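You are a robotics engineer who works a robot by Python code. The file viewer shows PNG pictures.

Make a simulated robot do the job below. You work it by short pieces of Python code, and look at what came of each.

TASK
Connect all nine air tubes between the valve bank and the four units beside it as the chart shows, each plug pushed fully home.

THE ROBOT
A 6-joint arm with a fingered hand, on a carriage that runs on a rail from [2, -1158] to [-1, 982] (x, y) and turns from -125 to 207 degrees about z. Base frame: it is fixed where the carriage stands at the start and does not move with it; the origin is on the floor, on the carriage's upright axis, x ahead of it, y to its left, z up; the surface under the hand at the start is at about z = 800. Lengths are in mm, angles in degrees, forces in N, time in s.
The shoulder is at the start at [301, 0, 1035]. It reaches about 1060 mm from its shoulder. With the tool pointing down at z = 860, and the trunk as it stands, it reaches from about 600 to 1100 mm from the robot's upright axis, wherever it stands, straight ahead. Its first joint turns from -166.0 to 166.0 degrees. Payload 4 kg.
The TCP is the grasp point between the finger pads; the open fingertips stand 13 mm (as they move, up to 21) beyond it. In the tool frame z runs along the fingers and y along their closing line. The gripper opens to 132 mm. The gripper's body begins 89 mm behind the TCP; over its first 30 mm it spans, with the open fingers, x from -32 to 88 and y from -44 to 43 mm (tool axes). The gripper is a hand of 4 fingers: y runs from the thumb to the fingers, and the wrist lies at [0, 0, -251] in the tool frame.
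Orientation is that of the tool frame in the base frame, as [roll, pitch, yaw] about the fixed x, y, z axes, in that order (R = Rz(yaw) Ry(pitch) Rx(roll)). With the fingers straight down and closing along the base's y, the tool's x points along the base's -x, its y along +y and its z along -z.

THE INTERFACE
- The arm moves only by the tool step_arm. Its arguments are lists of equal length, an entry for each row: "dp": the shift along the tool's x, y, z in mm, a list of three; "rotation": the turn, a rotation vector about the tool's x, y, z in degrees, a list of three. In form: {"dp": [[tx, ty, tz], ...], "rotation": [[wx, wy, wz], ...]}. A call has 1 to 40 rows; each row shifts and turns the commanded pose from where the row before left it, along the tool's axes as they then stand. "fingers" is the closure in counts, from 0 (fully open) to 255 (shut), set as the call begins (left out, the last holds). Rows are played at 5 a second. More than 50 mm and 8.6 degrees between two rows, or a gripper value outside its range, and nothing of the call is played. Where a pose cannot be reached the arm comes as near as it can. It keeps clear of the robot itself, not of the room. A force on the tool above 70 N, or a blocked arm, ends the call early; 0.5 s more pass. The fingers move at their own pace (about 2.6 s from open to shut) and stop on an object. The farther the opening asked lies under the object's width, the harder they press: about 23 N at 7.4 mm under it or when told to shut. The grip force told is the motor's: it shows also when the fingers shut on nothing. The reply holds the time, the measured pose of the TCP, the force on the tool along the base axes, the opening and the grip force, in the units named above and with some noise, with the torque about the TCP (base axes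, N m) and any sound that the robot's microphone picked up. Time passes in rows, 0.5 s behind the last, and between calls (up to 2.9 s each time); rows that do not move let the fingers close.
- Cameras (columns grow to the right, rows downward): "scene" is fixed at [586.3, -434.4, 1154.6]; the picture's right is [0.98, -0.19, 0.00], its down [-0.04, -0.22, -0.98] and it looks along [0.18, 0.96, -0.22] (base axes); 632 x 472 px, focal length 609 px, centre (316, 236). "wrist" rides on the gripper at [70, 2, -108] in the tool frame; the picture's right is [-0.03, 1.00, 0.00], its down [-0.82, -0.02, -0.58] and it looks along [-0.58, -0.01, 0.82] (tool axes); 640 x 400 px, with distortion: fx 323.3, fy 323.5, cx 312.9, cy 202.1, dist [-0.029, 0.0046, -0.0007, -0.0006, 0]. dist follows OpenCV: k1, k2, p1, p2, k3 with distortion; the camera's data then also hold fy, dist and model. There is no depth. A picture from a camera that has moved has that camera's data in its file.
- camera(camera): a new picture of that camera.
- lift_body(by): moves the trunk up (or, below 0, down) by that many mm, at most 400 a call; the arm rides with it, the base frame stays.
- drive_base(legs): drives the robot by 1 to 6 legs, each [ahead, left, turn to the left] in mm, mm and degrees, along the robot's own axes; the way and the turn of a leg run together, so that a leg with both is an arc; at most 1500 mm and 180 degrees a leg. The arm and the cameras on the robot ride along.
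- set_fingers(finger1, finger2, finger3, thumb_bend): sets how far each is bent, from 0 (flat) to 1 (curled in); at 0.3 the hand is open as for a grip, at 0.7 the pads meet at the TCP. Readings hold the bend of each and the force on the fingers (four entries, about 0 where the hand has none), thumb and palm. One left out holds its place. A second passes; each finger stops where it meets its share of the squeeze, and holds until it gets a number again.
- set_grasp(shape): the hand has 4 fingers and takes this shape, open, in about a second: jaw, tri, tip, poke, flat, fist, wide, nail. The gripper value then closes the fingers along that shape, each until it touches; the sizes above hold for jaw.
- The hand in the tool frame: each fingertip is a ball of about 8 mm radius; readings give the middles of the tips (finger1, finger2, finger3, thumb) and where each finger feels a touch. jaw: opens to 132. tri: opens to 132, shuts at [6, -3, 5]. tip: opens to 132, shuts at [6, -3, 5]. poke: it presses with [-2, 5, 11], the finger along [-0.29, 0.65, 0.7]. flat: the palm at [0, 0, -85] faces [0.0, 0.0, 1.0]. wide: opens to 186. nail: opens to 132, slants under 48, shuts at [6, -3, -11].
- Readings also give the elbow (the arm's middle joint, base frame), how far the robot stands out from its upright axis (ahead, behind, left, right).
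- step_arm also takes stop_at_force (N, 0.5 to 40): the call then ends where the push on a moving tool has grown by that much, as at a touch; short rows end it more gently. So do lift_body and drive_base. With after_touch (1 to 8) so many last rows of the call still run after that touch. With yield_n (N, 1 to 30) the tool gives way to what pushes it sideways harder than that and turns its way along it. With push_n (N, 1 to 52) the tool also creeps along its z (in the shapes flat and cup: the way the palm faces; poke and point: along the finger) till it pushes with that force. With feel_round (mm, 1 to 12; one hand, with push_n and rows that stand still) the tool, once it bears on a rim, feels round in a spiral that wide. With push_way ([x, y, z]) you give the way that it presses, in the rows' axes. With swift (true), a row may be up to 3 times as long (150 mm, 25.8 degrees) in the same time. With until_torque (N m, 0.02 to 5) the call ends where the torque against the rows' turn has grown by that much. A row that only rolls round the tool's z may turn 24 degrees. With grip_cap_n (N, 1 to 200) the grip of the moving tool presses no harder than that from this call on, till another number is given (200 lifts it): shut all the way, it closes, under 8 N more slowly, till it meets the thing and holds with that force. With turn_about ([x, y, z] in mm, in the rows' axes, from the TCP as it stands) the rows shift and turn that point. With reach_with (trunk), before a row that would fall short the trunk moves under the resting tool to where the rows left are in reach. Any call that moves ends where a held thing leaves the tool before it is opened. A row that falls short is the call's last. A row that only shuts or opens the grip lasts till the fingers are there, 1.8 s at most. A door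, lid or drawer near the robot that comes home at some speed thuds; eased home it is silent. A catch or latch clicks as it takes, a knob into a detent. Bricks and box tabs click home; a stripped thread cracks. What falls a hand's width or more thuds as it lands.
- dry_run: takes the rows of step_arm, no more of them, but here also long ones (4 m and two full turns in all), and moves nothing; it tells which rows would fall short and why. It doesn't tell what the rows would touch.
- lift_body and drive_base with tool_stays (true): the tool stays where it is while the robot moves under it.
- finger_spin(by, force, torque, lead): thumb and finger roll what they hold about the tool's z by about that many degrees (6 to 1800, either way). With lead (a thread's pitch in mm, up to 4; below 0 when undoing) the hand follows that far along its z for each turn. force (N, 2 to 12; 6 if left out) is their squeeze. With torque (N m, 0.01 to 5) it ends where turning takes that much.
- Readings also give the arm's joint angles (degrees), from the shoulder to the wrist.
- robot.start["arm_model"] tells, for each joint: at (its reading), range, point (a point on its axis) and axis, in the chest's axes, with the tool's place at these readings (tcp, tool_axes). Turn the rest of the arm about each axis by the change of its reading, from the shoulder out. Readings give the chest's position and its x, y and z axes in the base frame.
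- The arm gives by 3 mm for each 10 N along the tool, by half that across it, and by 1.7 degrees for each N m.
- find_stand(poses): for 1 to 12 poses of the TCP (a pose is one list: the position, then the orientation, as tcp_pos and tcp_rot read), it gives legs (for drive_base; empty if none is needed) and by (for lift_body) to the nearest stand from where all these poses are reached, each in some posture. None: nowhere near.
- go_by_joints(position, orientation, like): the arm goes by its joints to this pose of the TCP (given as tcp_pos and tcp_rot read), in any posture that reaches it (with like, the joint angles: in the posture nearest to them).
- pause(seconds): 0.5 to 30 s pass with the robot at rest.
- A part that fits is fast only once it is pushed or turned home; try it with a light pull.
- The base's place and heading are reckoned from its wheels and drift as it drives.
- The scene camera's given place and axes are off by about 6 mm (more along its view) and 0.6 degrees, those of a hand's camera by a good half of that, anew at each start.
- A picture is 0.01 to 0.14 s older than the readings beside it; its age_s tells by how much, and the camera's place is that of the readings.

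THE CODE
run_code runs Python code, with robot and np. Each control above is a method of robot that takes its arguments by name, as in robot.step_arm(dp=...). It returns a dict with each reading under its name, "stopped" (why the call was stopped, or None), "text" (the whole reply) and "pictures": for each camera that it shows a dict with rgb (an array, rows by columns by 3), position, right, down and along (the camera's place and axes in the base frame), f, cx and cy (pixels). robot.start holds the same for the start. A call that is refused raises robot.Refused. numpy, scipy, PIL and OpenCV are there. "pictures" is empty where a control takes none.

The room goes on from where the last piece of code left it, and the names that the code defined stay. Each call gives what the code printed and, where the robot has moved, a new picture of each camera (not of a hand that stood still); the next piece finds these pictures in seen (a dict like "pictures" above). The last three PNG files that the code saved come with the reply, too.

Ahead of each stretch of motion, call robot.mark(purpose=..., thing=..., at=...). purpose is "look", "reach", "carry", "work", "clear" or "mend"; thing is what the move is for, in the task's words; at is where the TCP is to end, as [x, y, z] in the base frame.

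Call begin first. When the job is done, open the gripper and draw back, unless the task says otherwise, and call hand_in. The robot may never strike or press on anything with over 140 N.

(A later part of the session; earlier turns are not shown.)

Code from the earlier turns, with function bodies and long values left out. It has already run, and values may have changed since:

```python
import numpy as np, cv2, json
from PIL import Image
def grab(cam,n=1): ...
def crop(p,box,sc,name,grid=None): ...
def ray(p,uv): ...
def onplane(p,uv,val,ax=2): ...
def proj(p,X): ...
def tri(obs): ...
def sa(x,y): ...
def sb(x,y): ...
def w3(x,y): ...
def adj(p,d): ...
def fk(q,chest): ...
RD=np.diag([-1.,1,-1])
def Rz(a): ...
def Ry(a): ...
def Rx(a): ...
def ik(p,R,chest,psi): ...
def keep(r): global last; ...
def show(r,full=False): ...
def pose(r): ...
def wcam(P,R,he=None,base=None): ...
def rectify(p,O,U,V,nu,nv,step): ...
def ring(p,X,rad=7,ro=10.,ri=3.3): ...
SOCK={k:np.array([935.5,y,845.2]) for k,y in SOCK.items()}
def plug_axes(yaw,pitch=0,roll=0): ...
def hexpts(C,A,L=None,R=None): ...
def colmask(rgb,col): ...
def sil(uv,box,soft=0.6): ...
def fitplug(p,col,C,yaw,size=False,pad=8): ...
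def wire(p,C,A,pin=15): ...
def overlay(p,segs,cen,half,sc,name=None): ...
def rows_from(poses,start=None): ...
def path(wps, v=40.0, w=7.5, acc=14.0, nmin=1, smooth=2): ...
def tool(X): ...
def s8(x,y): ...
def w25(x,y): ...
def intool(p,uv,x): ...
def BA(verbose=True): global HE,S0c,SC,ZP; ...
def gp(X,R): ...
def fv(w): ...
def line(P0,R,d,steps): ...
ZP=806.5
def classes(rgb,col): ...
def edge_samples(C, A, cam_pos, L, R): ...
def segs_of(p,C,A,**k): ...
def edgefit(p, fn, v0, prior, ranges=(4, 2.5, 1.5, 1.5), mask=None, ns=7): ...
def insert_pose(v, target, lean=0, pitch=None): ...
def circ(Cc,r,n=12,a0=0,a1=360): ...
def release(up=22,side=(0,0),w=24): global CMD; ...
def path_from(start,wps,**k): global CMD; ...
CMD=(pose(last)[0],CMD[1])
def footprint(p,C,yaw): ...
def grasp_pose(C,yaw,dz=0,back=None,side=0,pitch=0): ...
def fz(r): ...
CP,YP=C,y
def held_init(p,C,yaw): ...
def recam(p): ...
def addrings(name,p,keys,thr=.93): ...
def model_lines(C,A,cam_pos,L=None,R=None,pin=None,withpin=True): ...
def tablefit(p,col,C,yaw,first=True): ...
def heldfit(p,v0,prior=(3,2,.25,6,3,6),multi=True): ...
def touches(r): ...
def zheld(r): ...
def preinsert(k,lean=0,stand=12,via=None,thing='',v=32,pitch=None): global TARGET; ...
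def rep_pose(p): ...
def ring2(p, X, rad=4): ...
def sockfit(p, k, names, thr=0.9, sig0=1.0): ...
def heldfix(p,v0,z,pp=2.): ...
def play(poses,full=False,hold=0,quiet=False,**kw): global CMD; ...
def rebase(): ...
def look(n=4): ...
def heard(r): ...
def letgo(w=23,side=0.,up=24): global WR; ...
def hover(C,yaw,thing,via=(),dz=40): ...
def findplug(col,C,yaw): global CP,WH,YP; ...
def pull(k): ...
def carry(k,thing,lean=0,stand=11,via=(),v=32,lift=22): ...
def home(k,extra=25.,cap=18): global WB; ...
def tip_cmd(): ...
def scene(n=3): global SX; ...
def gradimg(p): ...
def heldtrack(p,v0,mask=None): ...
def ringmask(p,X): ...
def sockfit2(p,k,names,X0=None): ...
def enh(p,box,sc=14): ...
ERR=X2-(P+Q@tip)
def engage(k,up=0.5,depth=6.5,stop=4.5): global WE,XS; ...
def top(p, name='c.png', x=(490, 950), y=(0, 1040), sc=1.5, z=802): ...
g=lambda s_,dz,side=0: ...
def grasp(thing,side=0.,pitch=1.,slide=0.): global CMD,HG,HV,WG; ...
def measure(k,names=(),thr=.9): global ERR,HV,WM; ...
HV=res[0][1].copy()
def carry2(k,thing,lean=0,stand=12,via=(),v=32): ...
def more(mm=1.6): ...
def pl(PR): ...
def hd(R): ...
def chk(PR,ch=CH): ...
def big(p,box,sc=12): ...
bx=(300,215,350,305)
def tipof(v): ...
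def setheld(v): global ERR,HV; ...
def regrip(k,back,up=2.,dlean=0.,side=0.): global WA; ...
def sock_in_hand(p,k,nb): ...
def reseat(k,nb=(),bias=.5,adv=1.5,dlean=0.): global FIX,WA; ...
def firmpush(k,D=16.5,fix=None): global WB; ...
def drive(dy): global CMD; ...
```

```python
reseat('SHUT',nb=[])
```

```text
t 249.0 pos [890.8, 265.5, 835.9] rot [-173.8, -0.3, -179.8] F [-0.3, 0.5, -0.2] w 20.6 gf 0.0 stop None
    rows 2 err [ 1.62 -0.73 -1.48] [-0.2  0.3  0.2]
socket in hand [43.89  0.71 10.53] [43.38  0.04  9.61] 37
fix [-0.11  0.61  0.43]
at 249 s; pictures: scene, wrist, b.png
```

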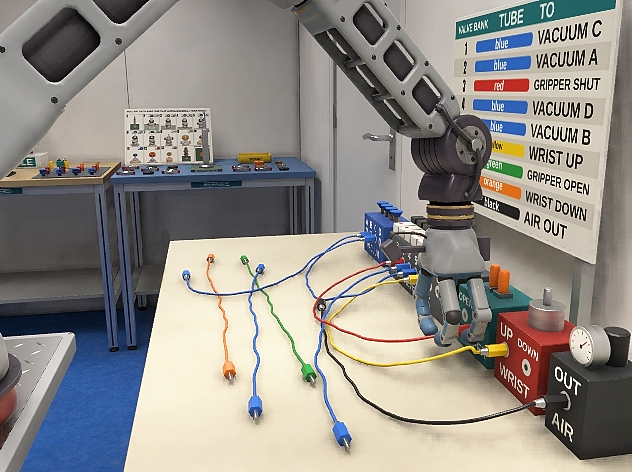

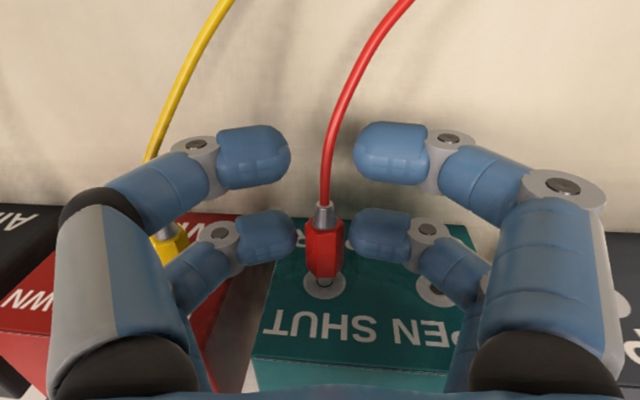

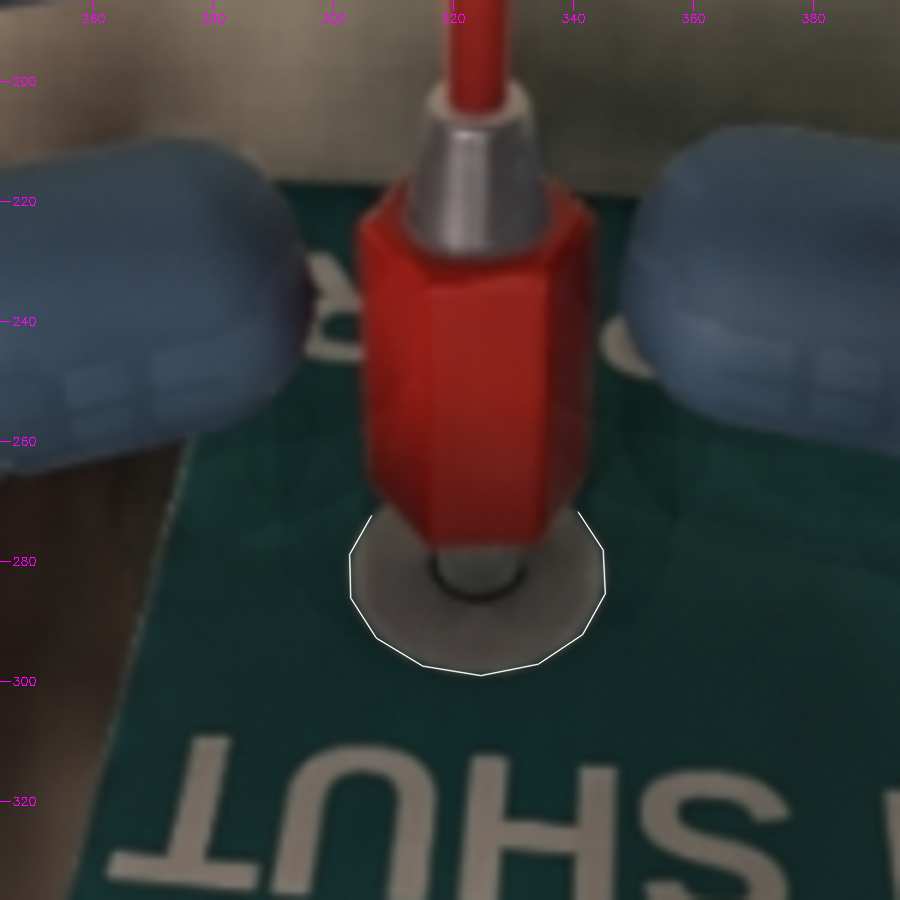

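```python
ok=firmpush('SHUT',D=16.5,fix=[0,.6,0]);print(ok)
if ok: print(pull('SHUT'))
S=scene();top(S);crop(S,(240,230,420,350),7,'b.png',20)
```

```text
t 250.8 pos [890.7, 265.5, 835.9] rot [-173.9, -0.3, -179.8] F [-0.2, 0.1, -0.3] w 2.2 gf 18.3 stop None
    ['touch: [-, [-19.2, 8.9, -10.0], [-18.0, -6.4, -11.3], -]']
   bend [0.75, 0.72, 0.73, 0.61] ff [0.0, 9.3, 10.7, 0.1, 0.0, 0.0] tips [[18.5, 5.9, -9.1], [-17.3, 13.6, -12.1], [-18.4, -12.9, -11.2], [17.5, -8.2, -9.5]] q [-10.3, 41.2, 0.0, 94.5, -8.2, 45.9, -73.8] M [-0.01, 0.01, 0.01]
    rows 1 err [ 1.52 -1.32 -1.42] [-0.1  0.3  0.2]
t 252.7 pos [901.5, 265.9, 834.9] rot [-173.9, -0.5, -179.8] F [-17.9, -0.9, 1.5] w 1.6 gf 17.7 stop None
    ['touch: [-, [-18.8, 7.5, -11.2], [-18.9, -6.0, -13.7], -]', 'heard: snap']
   bend [0.75, 0.73, 0.74, 0.61] ff [0.0, 14.2, 15.3, 0.1, 0.0, 0.0] tips [[17.5, 4.6, -10.0], [-18.1, 12.9, -11.9], [-17.7, -10.3, -13.6], [17.5, -8.2, -9.5]] q [-10.2, 42.6, 0.0, 92.0, -8.1, 47.2, -74.3] M [0.01, -0.22, 0.02]
    rows 9 err [-4.18 -0.92 -2.42] [-0.1  0.5  0.2]
True
t 253.6 pos [898.8, 265.4, 835.3] rot [-174.0, 0.0, -179.8] F [7.6, -1.1, 0.4] w 1.3 gf 18.1 stop None
    ['mean force: [6.38, -1.27, 0.14]', 'touch: [-, [-18.3, 8.4, -11.2], [-18.4, -6.1, -13.0], -]']
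    rows 4 err [ 3.13 -1.42 -2.02] [-0.  -0.   0.2]
7.6
at 254 s; pictures: scene, wrist, a.png, c.png, b.png
```

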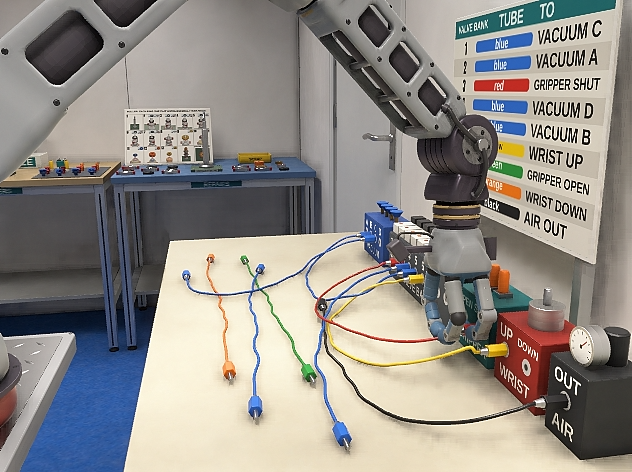

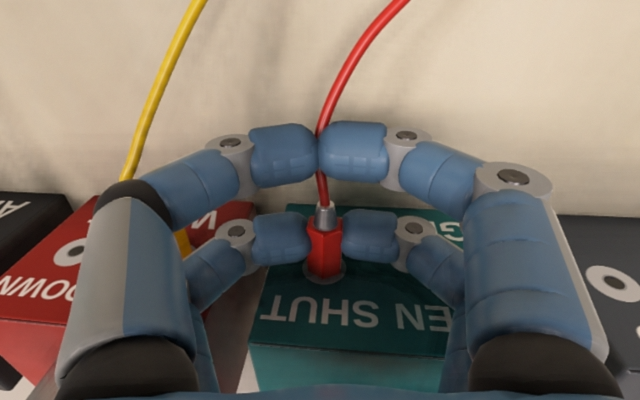

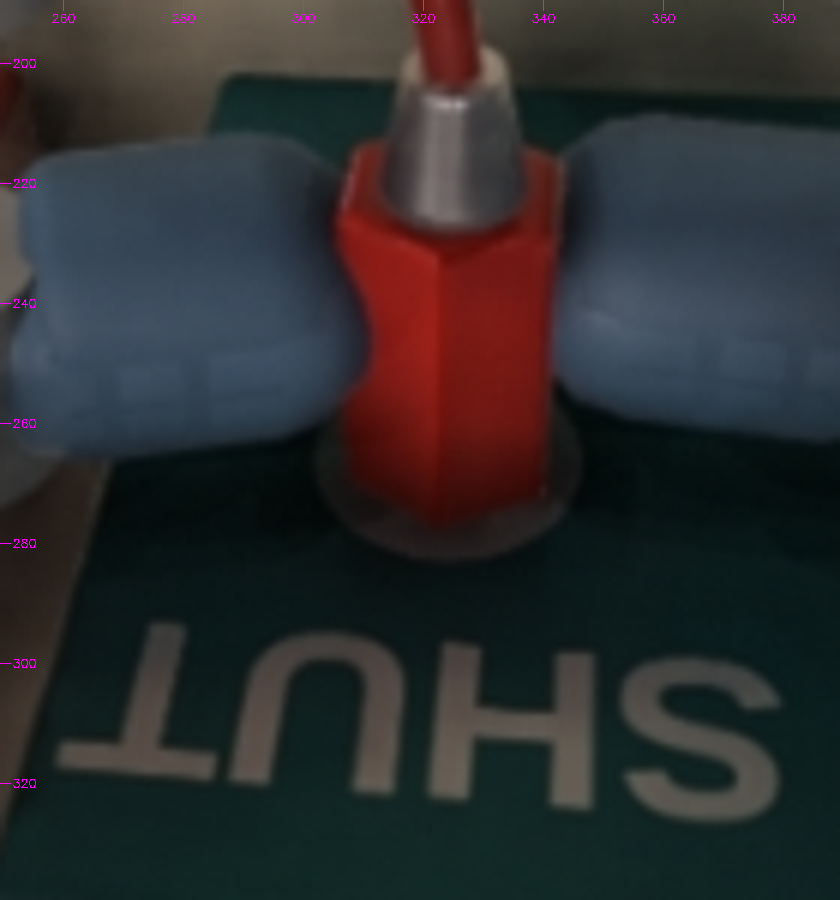

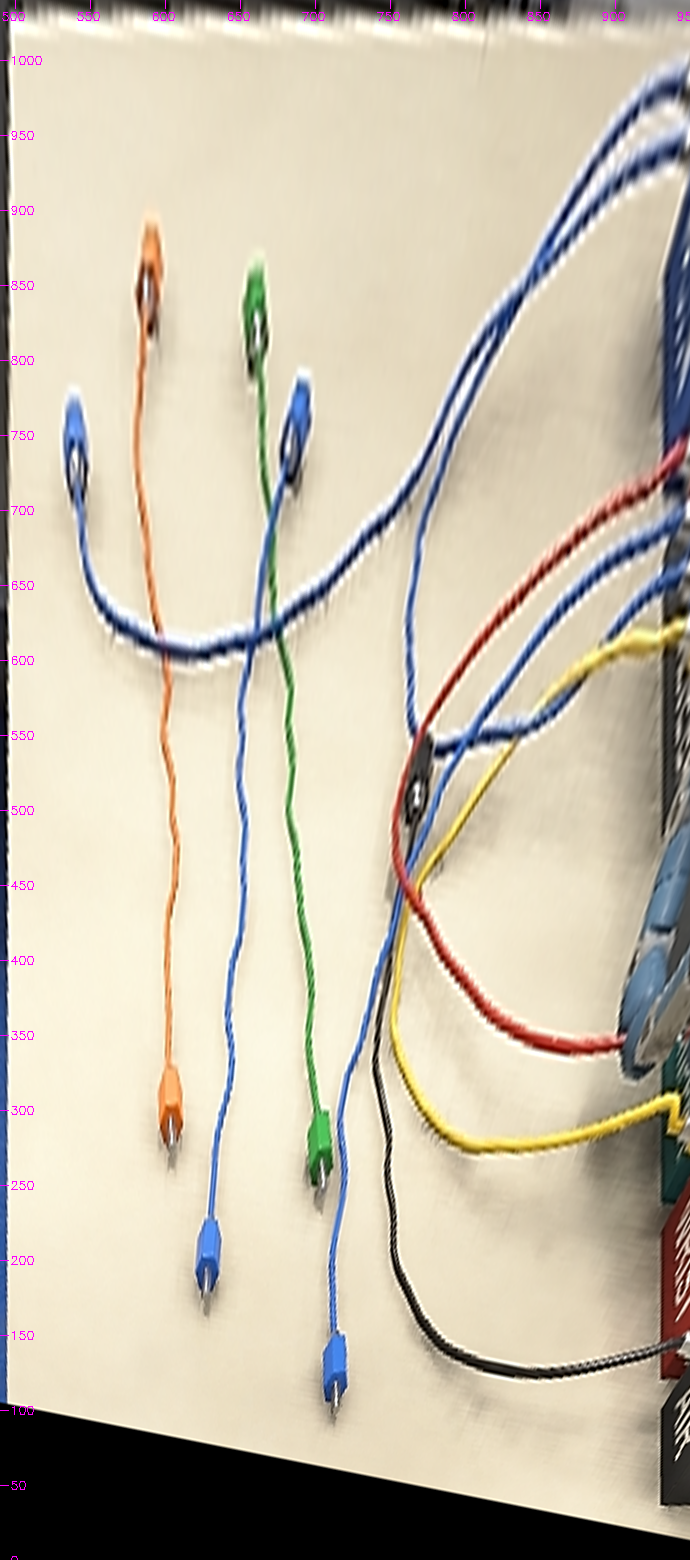

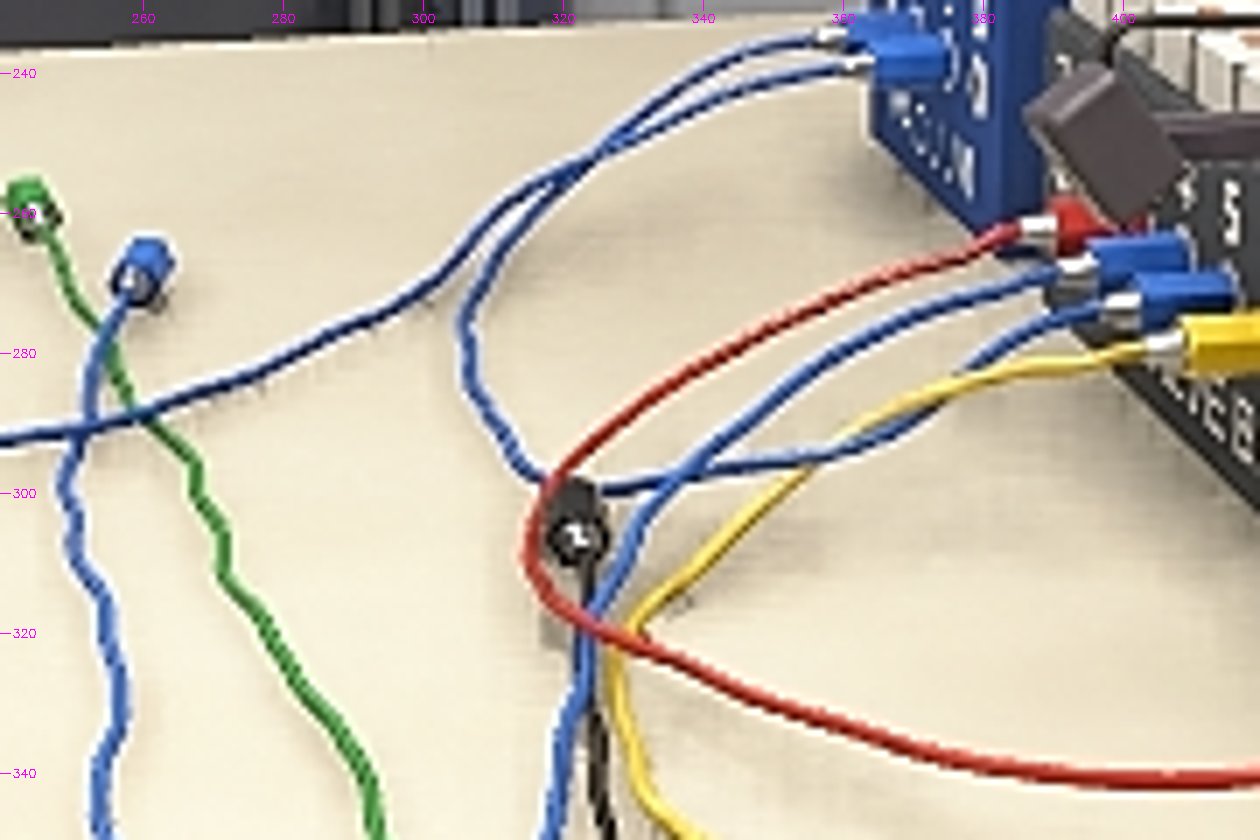

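```python
C,yw,_=fitplug(S,'blue',np.array([629,195,ZP]),-92);print(C,yw,chk(grasp_pose(C,yw,pitch=1),np.array([300,184,1035.])))
im=letgo();Image.fromarray(np.array(im)).save('a.png')
hover(C,yw,'blue tube plug for port 2',via=[(np.array([835,262,888.]),Rx(-4)@Rz(-14)@RD),(np.array([665,222,865.]),Rz(-82)@RD)])
Image.fromarray(findplug('blue',C,yw)).save('b.png');print(CP,YP)
```

```text
[628.53 195.72 806.4 ] -94.41044078717324 ([-5.0, 24.0, -0.0, 143.0, 4.0, 13.0, 5.0], np.float64(0.0))
t 254.9 pos [889.4, 267.2, 860.2] rot [-174.0, 0.0, -179.8] F [-0.4, -1.0, -0.4] w 24.5 gf 0.1 stop None
    rows 4 err [ 0.73 -2.13 -0.99] [-0.  -0.   0.2]
t 258.3 pos [631.3, 218.7, 834.1] rot [179.9, -0.2, 85.9] F [-0.2, -0.4, 0.4] w 24.5 gf 0.2 stop None
    rows 15 err [ 1.11 -0.56 -2.9 ] [ 0.19 -0.11  0.31]
plug [628.89 196.57 806.4 ] -94.5 q 84
[628.89 196.57 806.4 ] -94.46024752282575
at 258 s; pictures: scene, wrist, a.png, b.png
```

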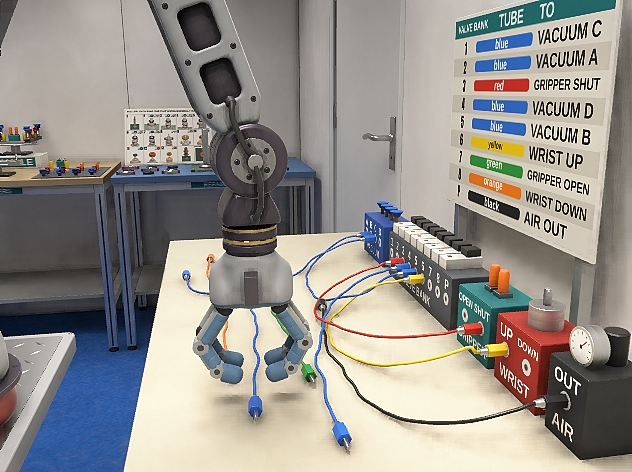

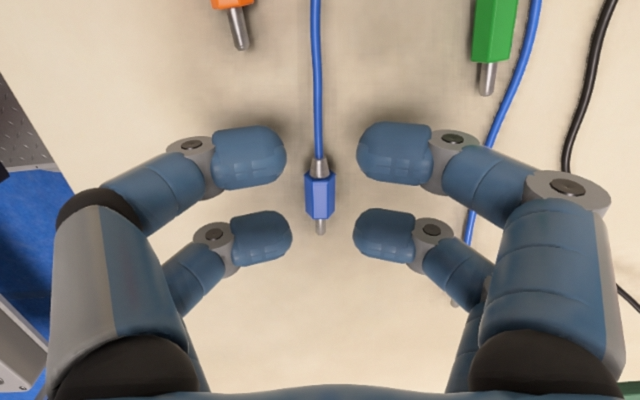

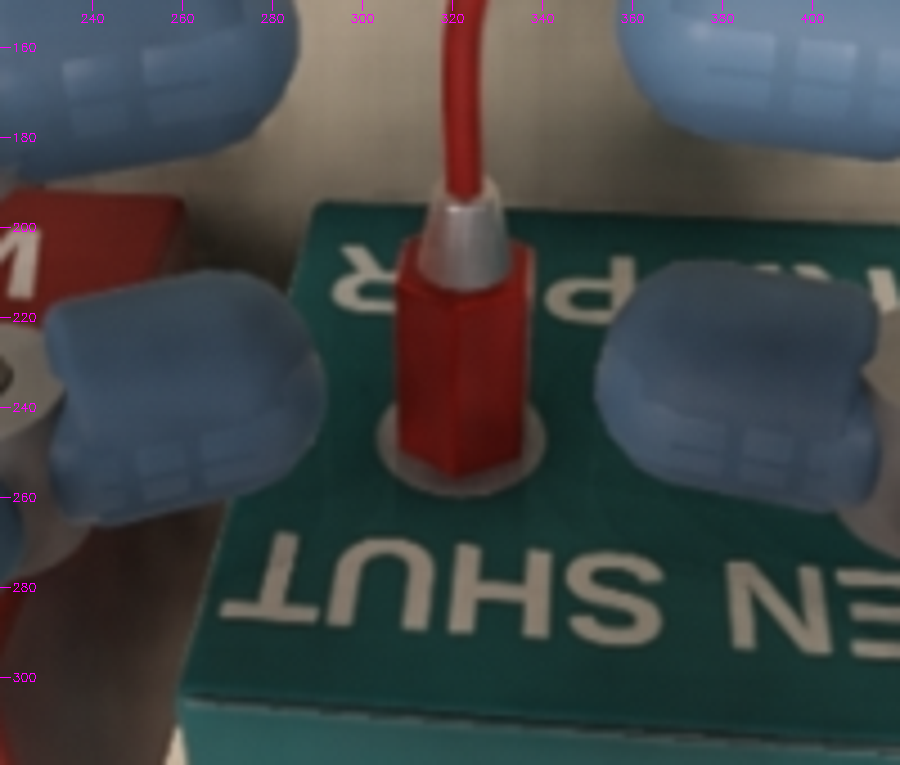

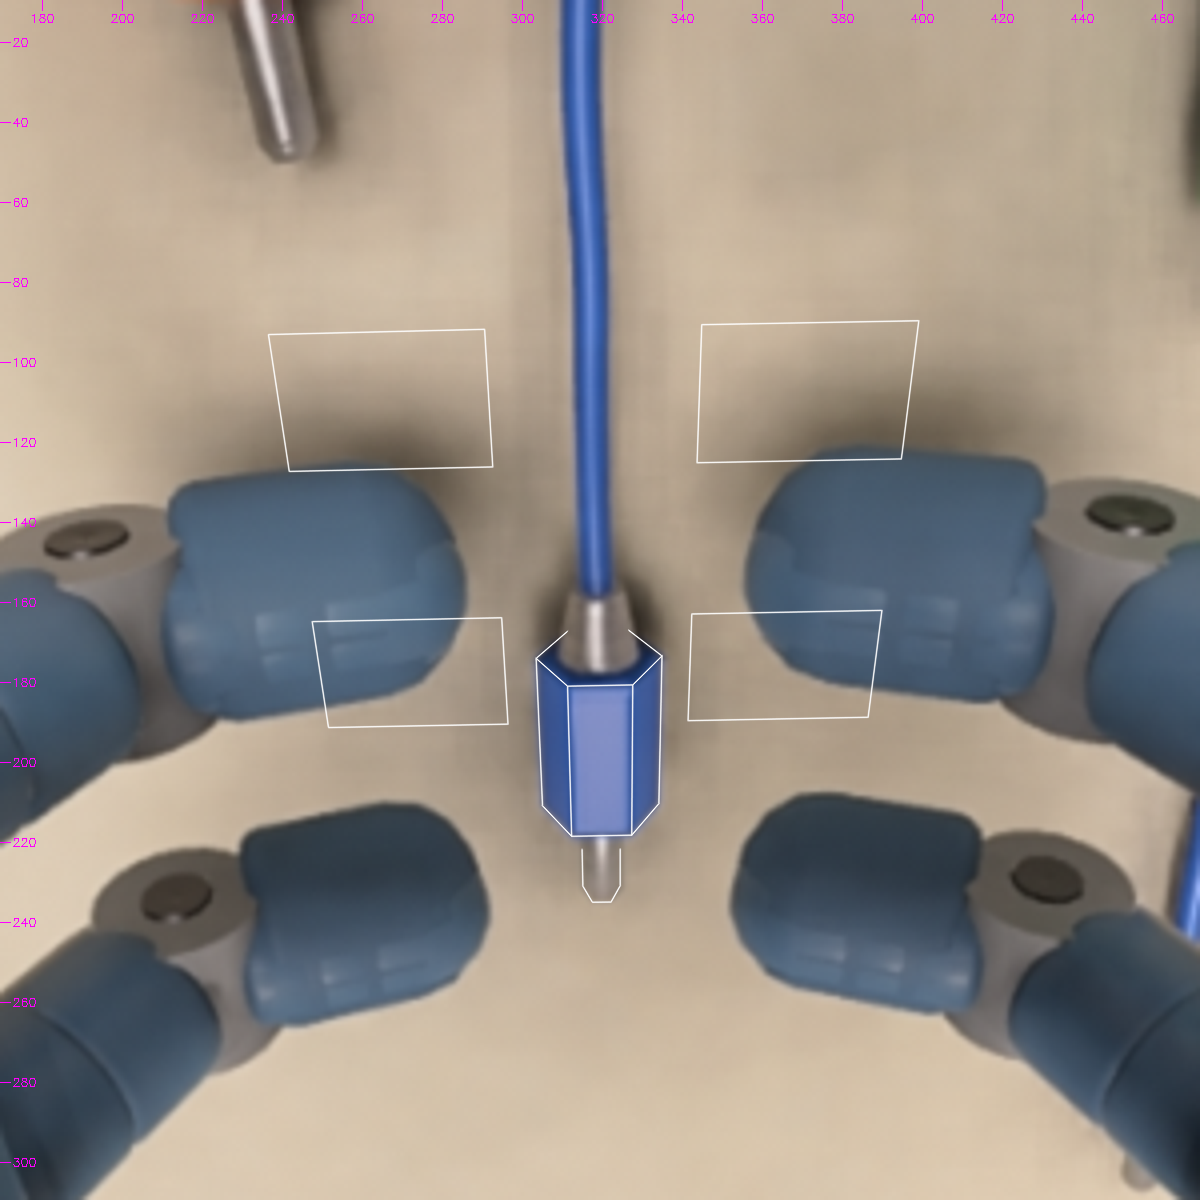

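```python
print(grasp('blue tube plug for port 2',pitch=1.))
```

```text
t 260.0 pos [631.8, 220.1, 797.3] rot [179.7, -0.9, 85.7] F [0.5, 0.1, 0.3] w 24.6 gf 0.0 stop None
    ['mean force: [-0.18, -0.4, 0.99]', 'touch: [-, [-21.9, 15.7, -3.7], [-21.5, -18.1, -2.4], -]']
    rows 8 err [ 1.21 -0.19  0.68] [-0.12 -0.29  0.16]
t 260.6 pos [631.8, 220.1, 797.4] rot [179.9, -0.7, 85.9] F [-0.5, 0.7, 3.4] w 24.3 gf 0.0 stop None
    ['mean force: [-0.05, 0.18, 3.29]', 'touch: [-, [-22.1, 15.8, -3.3], [-22.0, -16.9, -2.2], -]']
    rows 2 err [ 0.91 -0.15  0.61] [-0.31 -0.08  0.36]
t 263.0 pos [632.0, 220.2, 797.2] rot [179.8, -1.0, 85.8] F [-0.4, -0.5, 3.5] w 5.2 gf 4.8 stop None
    ['mean force: [0.37, -0.27, 2.82]', 'touch: [[18.2, 5.6, -3.3], [-19.4, 8.1, -10.0], [-18.6, -8.1, -10.2], [18.6, -8.6, -3.4]]']
   bend [0.75, 0.72, 0.72, 0.6] ff [1.4, 3.7, 3.9, 0.0, 0.9, 0.0] tips [[18.3, 5.8, -10.5], [-18.6, 13.7, -11.2], [-18.4, -13.3, -10.9], [17.6, -9.0, -11.9]] q [-5.6, 24.0, 0.0, 143.2, 4.2, 12.5, 5.8] M [0.03, -0.02, 0.01]
    rows 6 err [ 1.11 -0.05 -0.2 ] [-0.02 -0.2   0.26]
held [23.09  0.58 10.09  2.26  0.98  3.85] 81 touch 10.1 0.0
True
at 263 s; pictures: scene, wrist, b.png
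```

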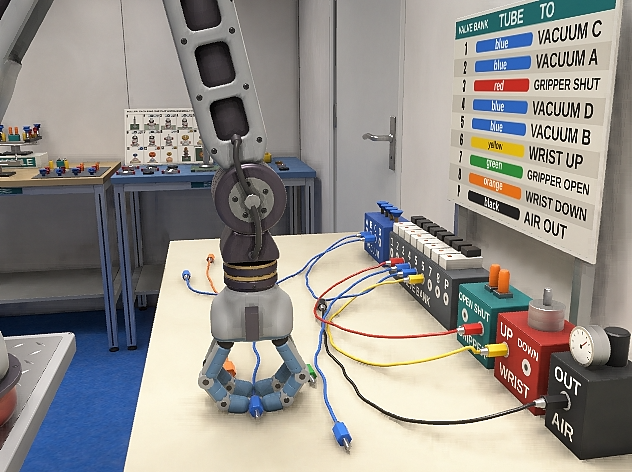

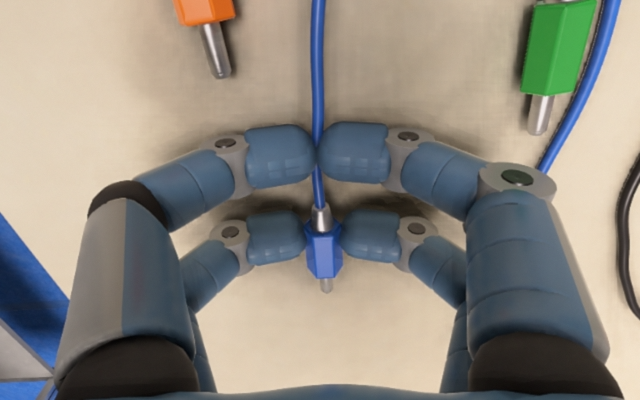

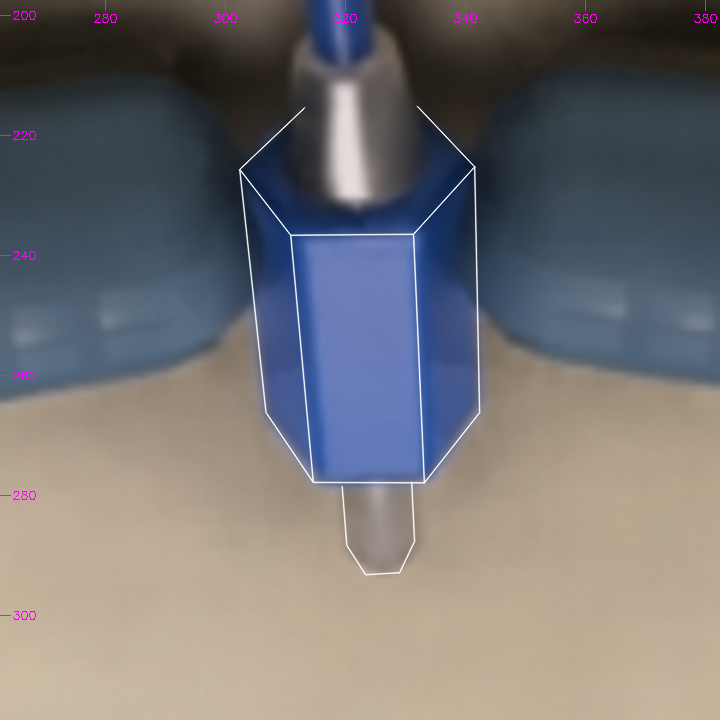

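```python
Pt,Rt=insert_pose(HV,SOCK['2']+[-14,0,0],lean=-25)
robot.mark(purpose='carry',thing='blue tube plug to port 2',at=Pt.round().tolist())
P0,Rc=CMD;head=[(P0+[0,0,7],Rc),(P0+[0,0,22],Rc)]
play(head+path_from(head[-1],[(np.array([680,250,885.]),Rz(-62)@RD),(np.array([775,325,897.]),Rx(-8)@Rz(-12)@RD)],v=34,acc=13))
drive(283)
r=carry2('2','blue tube plug to port 2',lean=-25,stand=14,via=lambda Pt,Rt:[(Pt+[-45,2,30],Rx(3)@Rz(-2)@Rt)])
measure('2',['1'])
Image.fromarray(np.hstack([big(WG,bx),big(WM,bx)])).save('b.png')
```

```text
t 266.6 pos [776.0, 324.1, 896.8] rot [-172.6, 1.6, 168.4] F [-1.2, 0.3, 0.6] w 4.8 gf 5.4 stop None
    ['touch: [-, [-19.0, 8.0, -9.9], [-17.6, -7.9, -9.4], -]']
    rows 16 err [ 1.  -0.9 -0.2] [ 0.43 -0.03  0.3 ]
t 268.7 pos [776.3, 601.2, 896.5] rot [-172.5, 1.6, 168.1] F [-0.6, 0.0, -0.7] w 4.8 gf 5.4 stop None
    ['touch: [-, [-19.4, 9.1, -10.0], [-18.5, -8.0, -9.3], -]']
   bend [0.75, 0.72, 0.72, 0.6] ff [0.1, 3.1, 3.4, 0.0, 0.0, 0.1] tips [[18.1, 6.7, -10.1], [-18.6, 13.7, -11.2], [-18.4, -13.3, -10.9], [17.6, -9.0, -11.9]] q [-20.2, 26.3, 0.0, 111.6, -10.2, 45.2, -50.4] M [0.02, -0.02, 0.05]
[ -0.4 178.8   0.1] [ -3.3 460.    0.1] [ 3.95 -4.77 -0.45]
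t 270.4 pos [870.7, 619.0, 838.1] rot [-155.1, -0.1, 177.4] F [-0.4, -0.1, -0.3] w 5.1 gf 5.2 stop None
    ['touch: [-, [-19.0, 9.1, -9.9], [-17.2, -8.3, -10.0], -]']
    rows 6 err [ 2.17 -1.33  0.77] [ 0.13  0.16 -0.14]
held [23.09  0.51  9.4   3.    3.11 -1.92] q 87 touch z 9.9 | tip [920.92 623.56 846.57] axis yaw/pitch [1.4 1.5] | socket [932.14 625.52 847.4 ] [('2', 0.95), ('1', 0.95)] d [-1.46  1.35  1.03] [-0.38  0.1   0.23 -0.01  9.74]
to go [11.22  1.97  0.83]
at 270 s; pictures: scene, wrist, a.png, b.png
```

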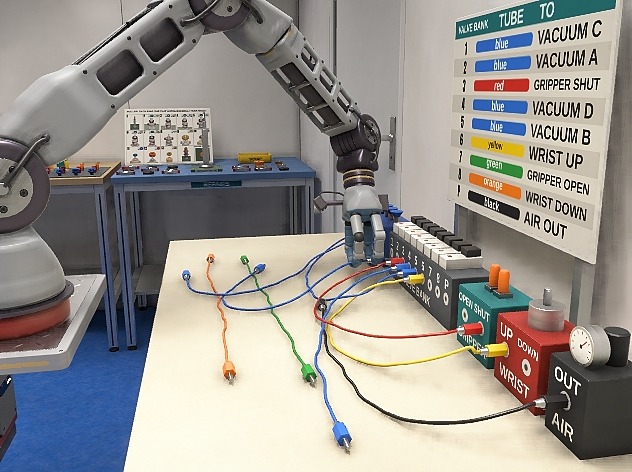

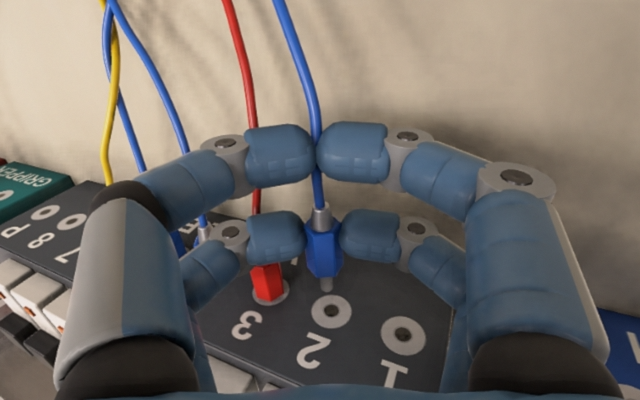

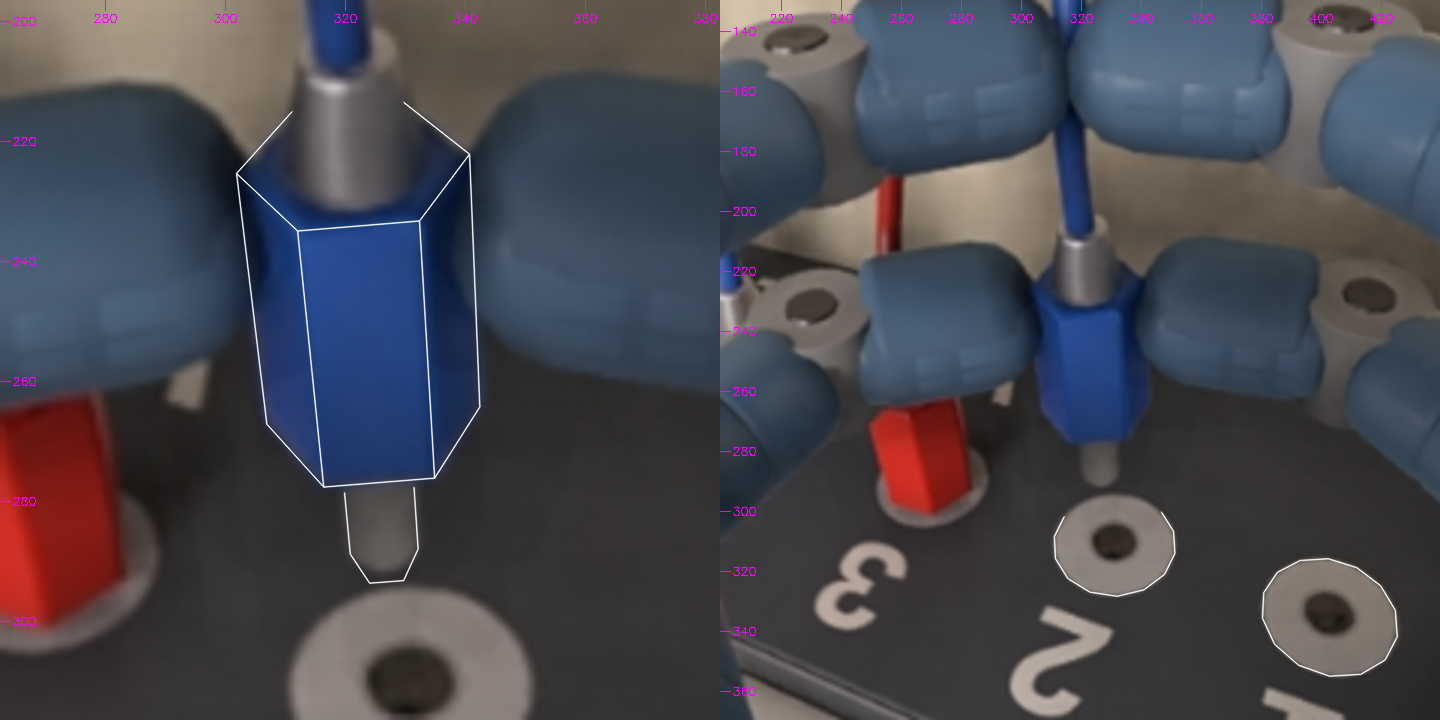

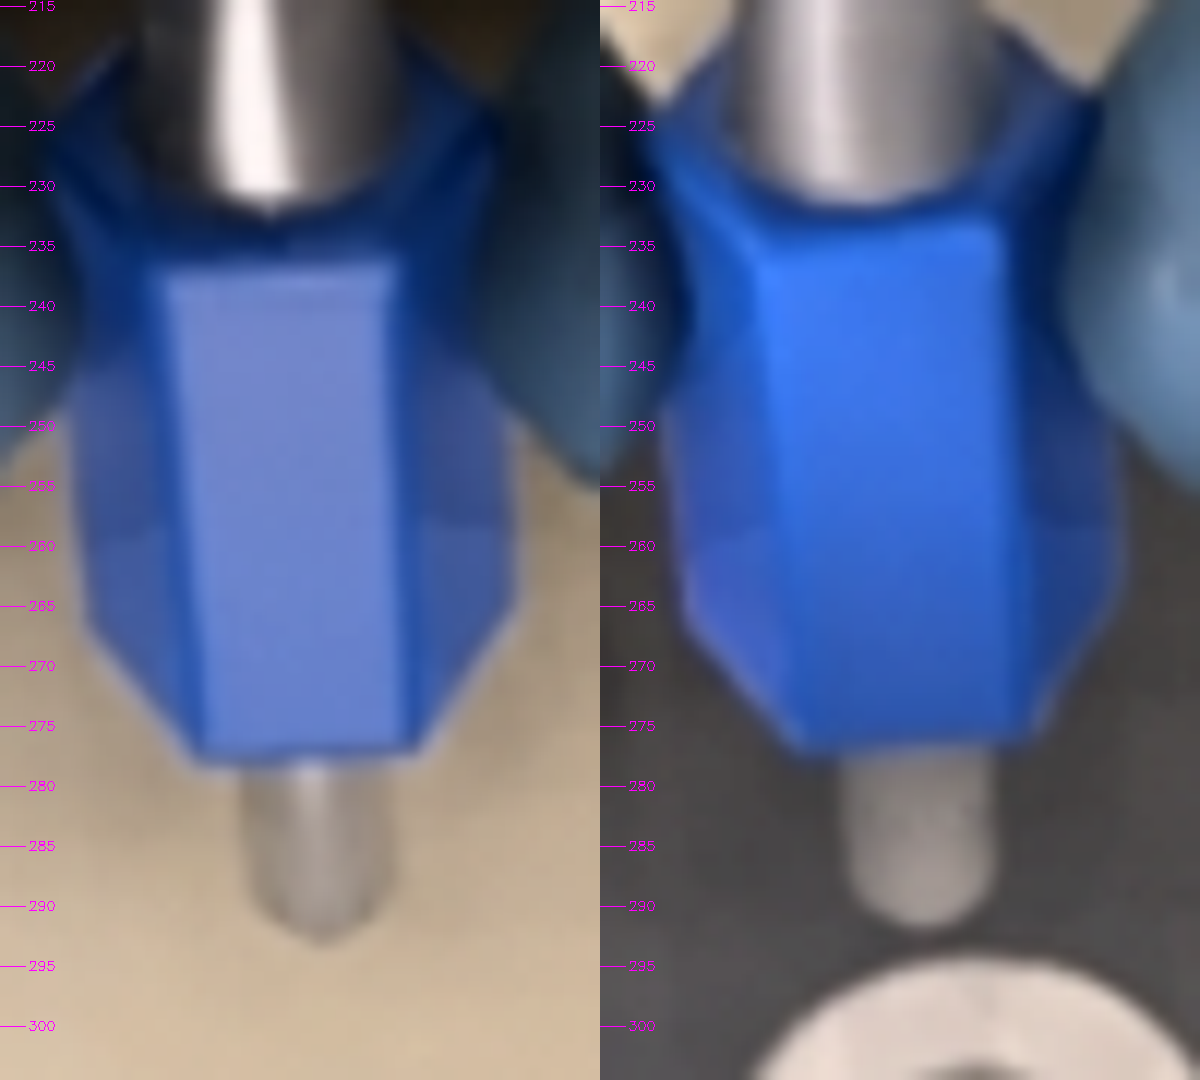

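```python
for s0 in (1,3,10):
    X1,ob,d=sockfit(WM,'2',['1'],.9,sig0=s0);X,q,d2,sg=sockfit2(WM,'2',['1'],X1);print(s0,X1,X,q)
print(WM['PR'][0],CMD[0],WM['raw'][0],rep_pose(WM)[0])
```

```text
1 [932.33 625.47 847.29] [931.96 625.58 847.52] 88.18163074019442
3 [932.05 625.52 847.49] [931.94 625.58 847.53] 88.18163074019442
10 [932.01 625.53 847.51] [931.91 625.59 847.55] 88.18163074019442
[869.66 619.49 837.59] [869.07 619.99 837.53] [870.7 619.  838.1] [871.36 617.62 837.41]
at 270 s; pictures: none, as the robot has not moved
```

```python
ERR=ERR+[-.19,.06,.13]
v=HV.copy();v[2]=9.5;v[4]=.9;v[3]=2.8;setheld(v)
for k in SOCK: SOCK[k]=SOCK[k]+[-1.2,1.0,0]
d=engage('2',up=.4,depth=7.5,stop=5.2)
```

```text
to go [11.02  2.53  1.81]
t 273.0 pos [888.4, 621.2, 837.7] rot [-155.1, 0.0, 177.4] F [-5.3, 1.0, -0.5] w 5.1 gf 4.8 stop None
    ['touch: [-, [-19.4, 7.8, -10.1], [-17.9, -8.0, -10.9], -]']
   bend [0.75, 0.72, 0.72, 0.6] ff [0.1, 3.2, 3.8, 0.0, 0.0, 0.0] tips [[18.1, 5.7, -10.6], [-18.6, 13.7, -11.2], [-18.4, -13.3, -10.9], [18.7, -9.5, -10.5]] q [-24.2, 48.2, 0.0, 83.7, -25.2, 62.3, -48.6] M [0.02, -0.07, 0.0]
    rows 12 err [ 0.81 -1.49 -1.99] [ 0.12  0.06 -0.14]
depth 5.3
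at 273 s; pictures: scene, wrist, a.png
```

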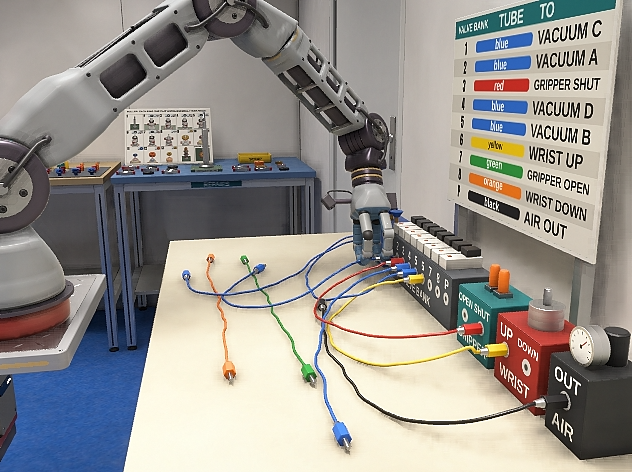

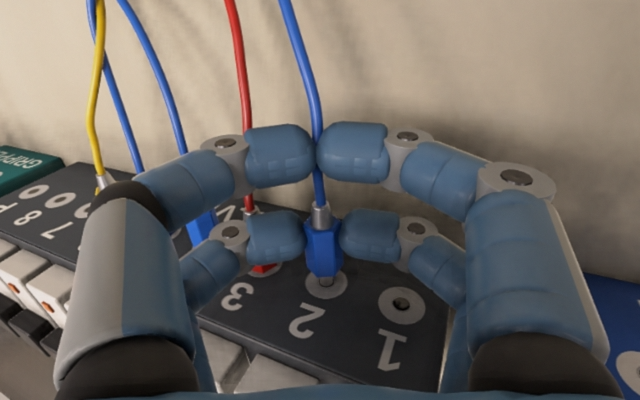

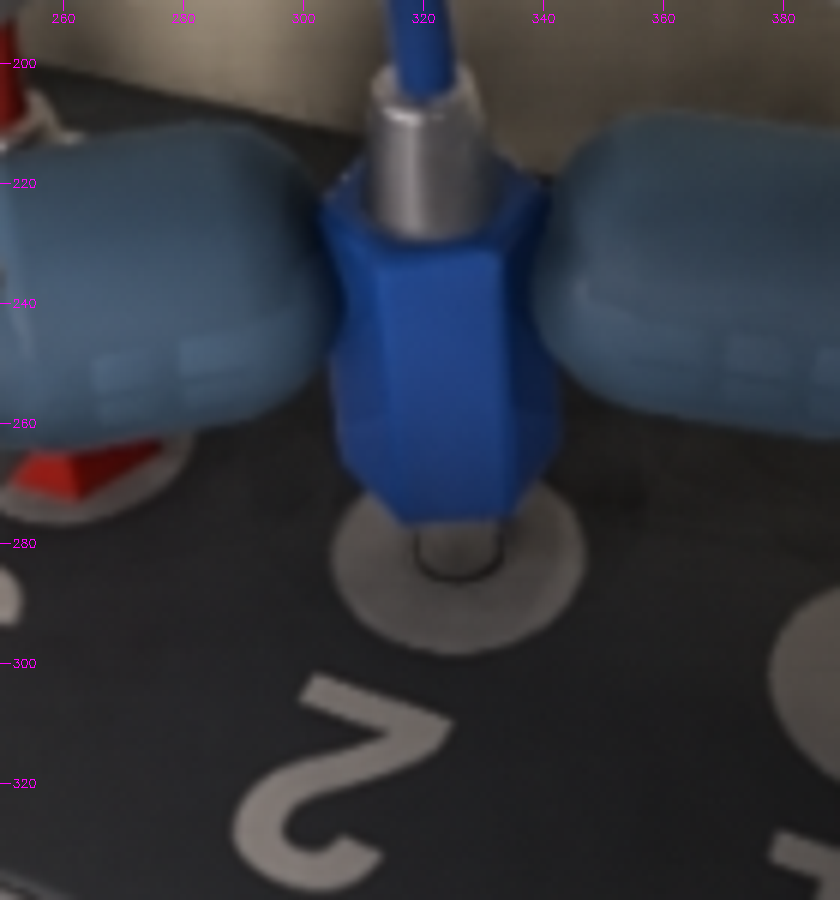

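```python
d=more(1.8);WE=look(3);crop(WE,(250,190,390,340),6,'a.png',20)
```

```text
t 273.6 pos [889.1, 620.0, 838.2] rot [-155.1, 0.0, 177.4] F [-3.1, -0.3, 0.3] w 5.1 gf 5.0 stop None
    ['touch: [-, [-19.5, 7.9, -10.1], [-18.5, -8.4, -10.1], -]']
    rows 2 err [-0.29 -2.69 -1.49] [ 0.12  0.06 -0.14]
depth 8.0
at 274 s; pictures: scene, wrist, a.png
```

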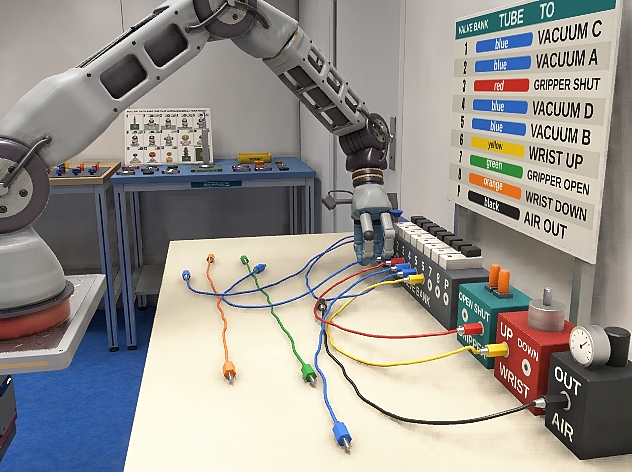

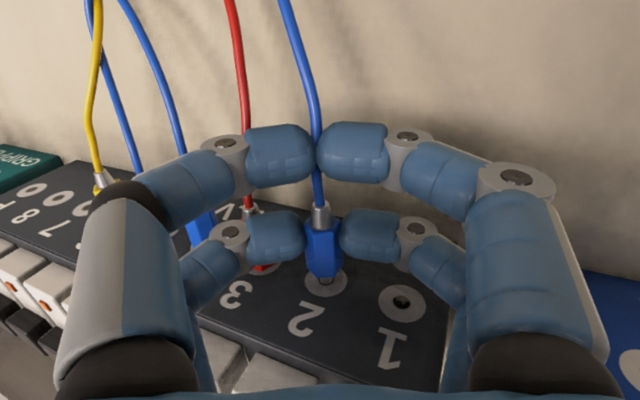

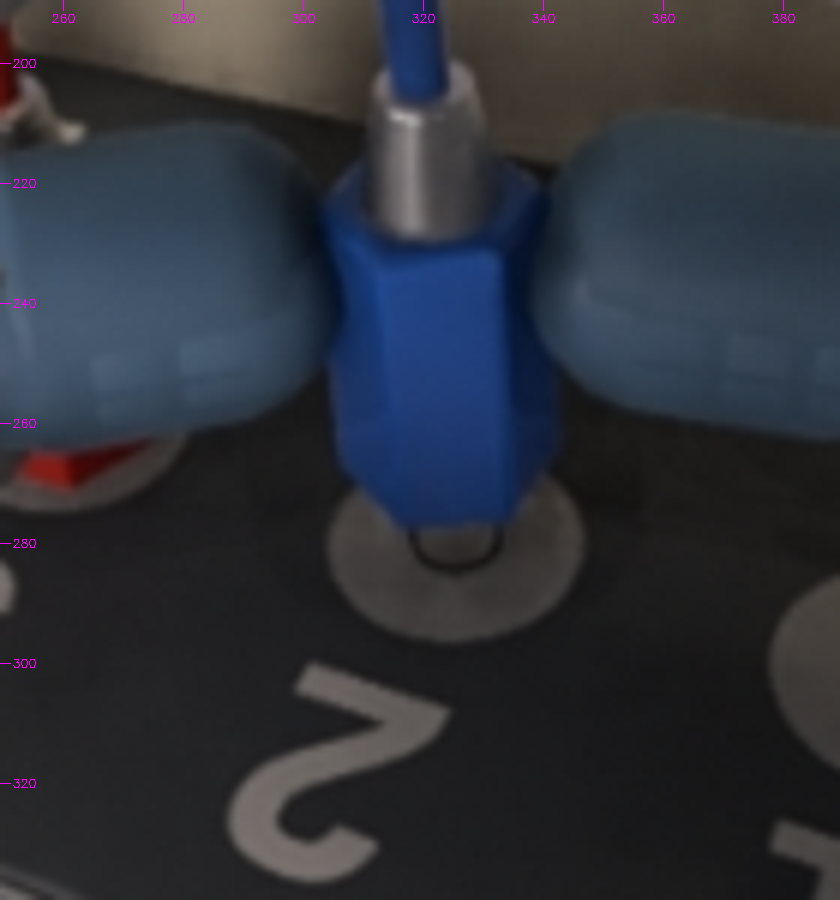

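```python
reseat('2',nb=['1'],adv=1.)
```

```text
t 274.6 pos [890.0, 619.7, 837.5] rot [-155.1, 0.3, 179.9] F [0.5, 0.0, 0.3] w 19.7 gf 0.1 stop None
    rows 2 err [ 1.91 -1.96 -0.65] [ 0.1 -0.3 -0.1]
socket in hand [43.11  0.11 10.38] [44.27  0.43  9.49] 88
fix [-0.89  0.01  0.28]
at 275 s; pictures: scene, wrist, b.png
```

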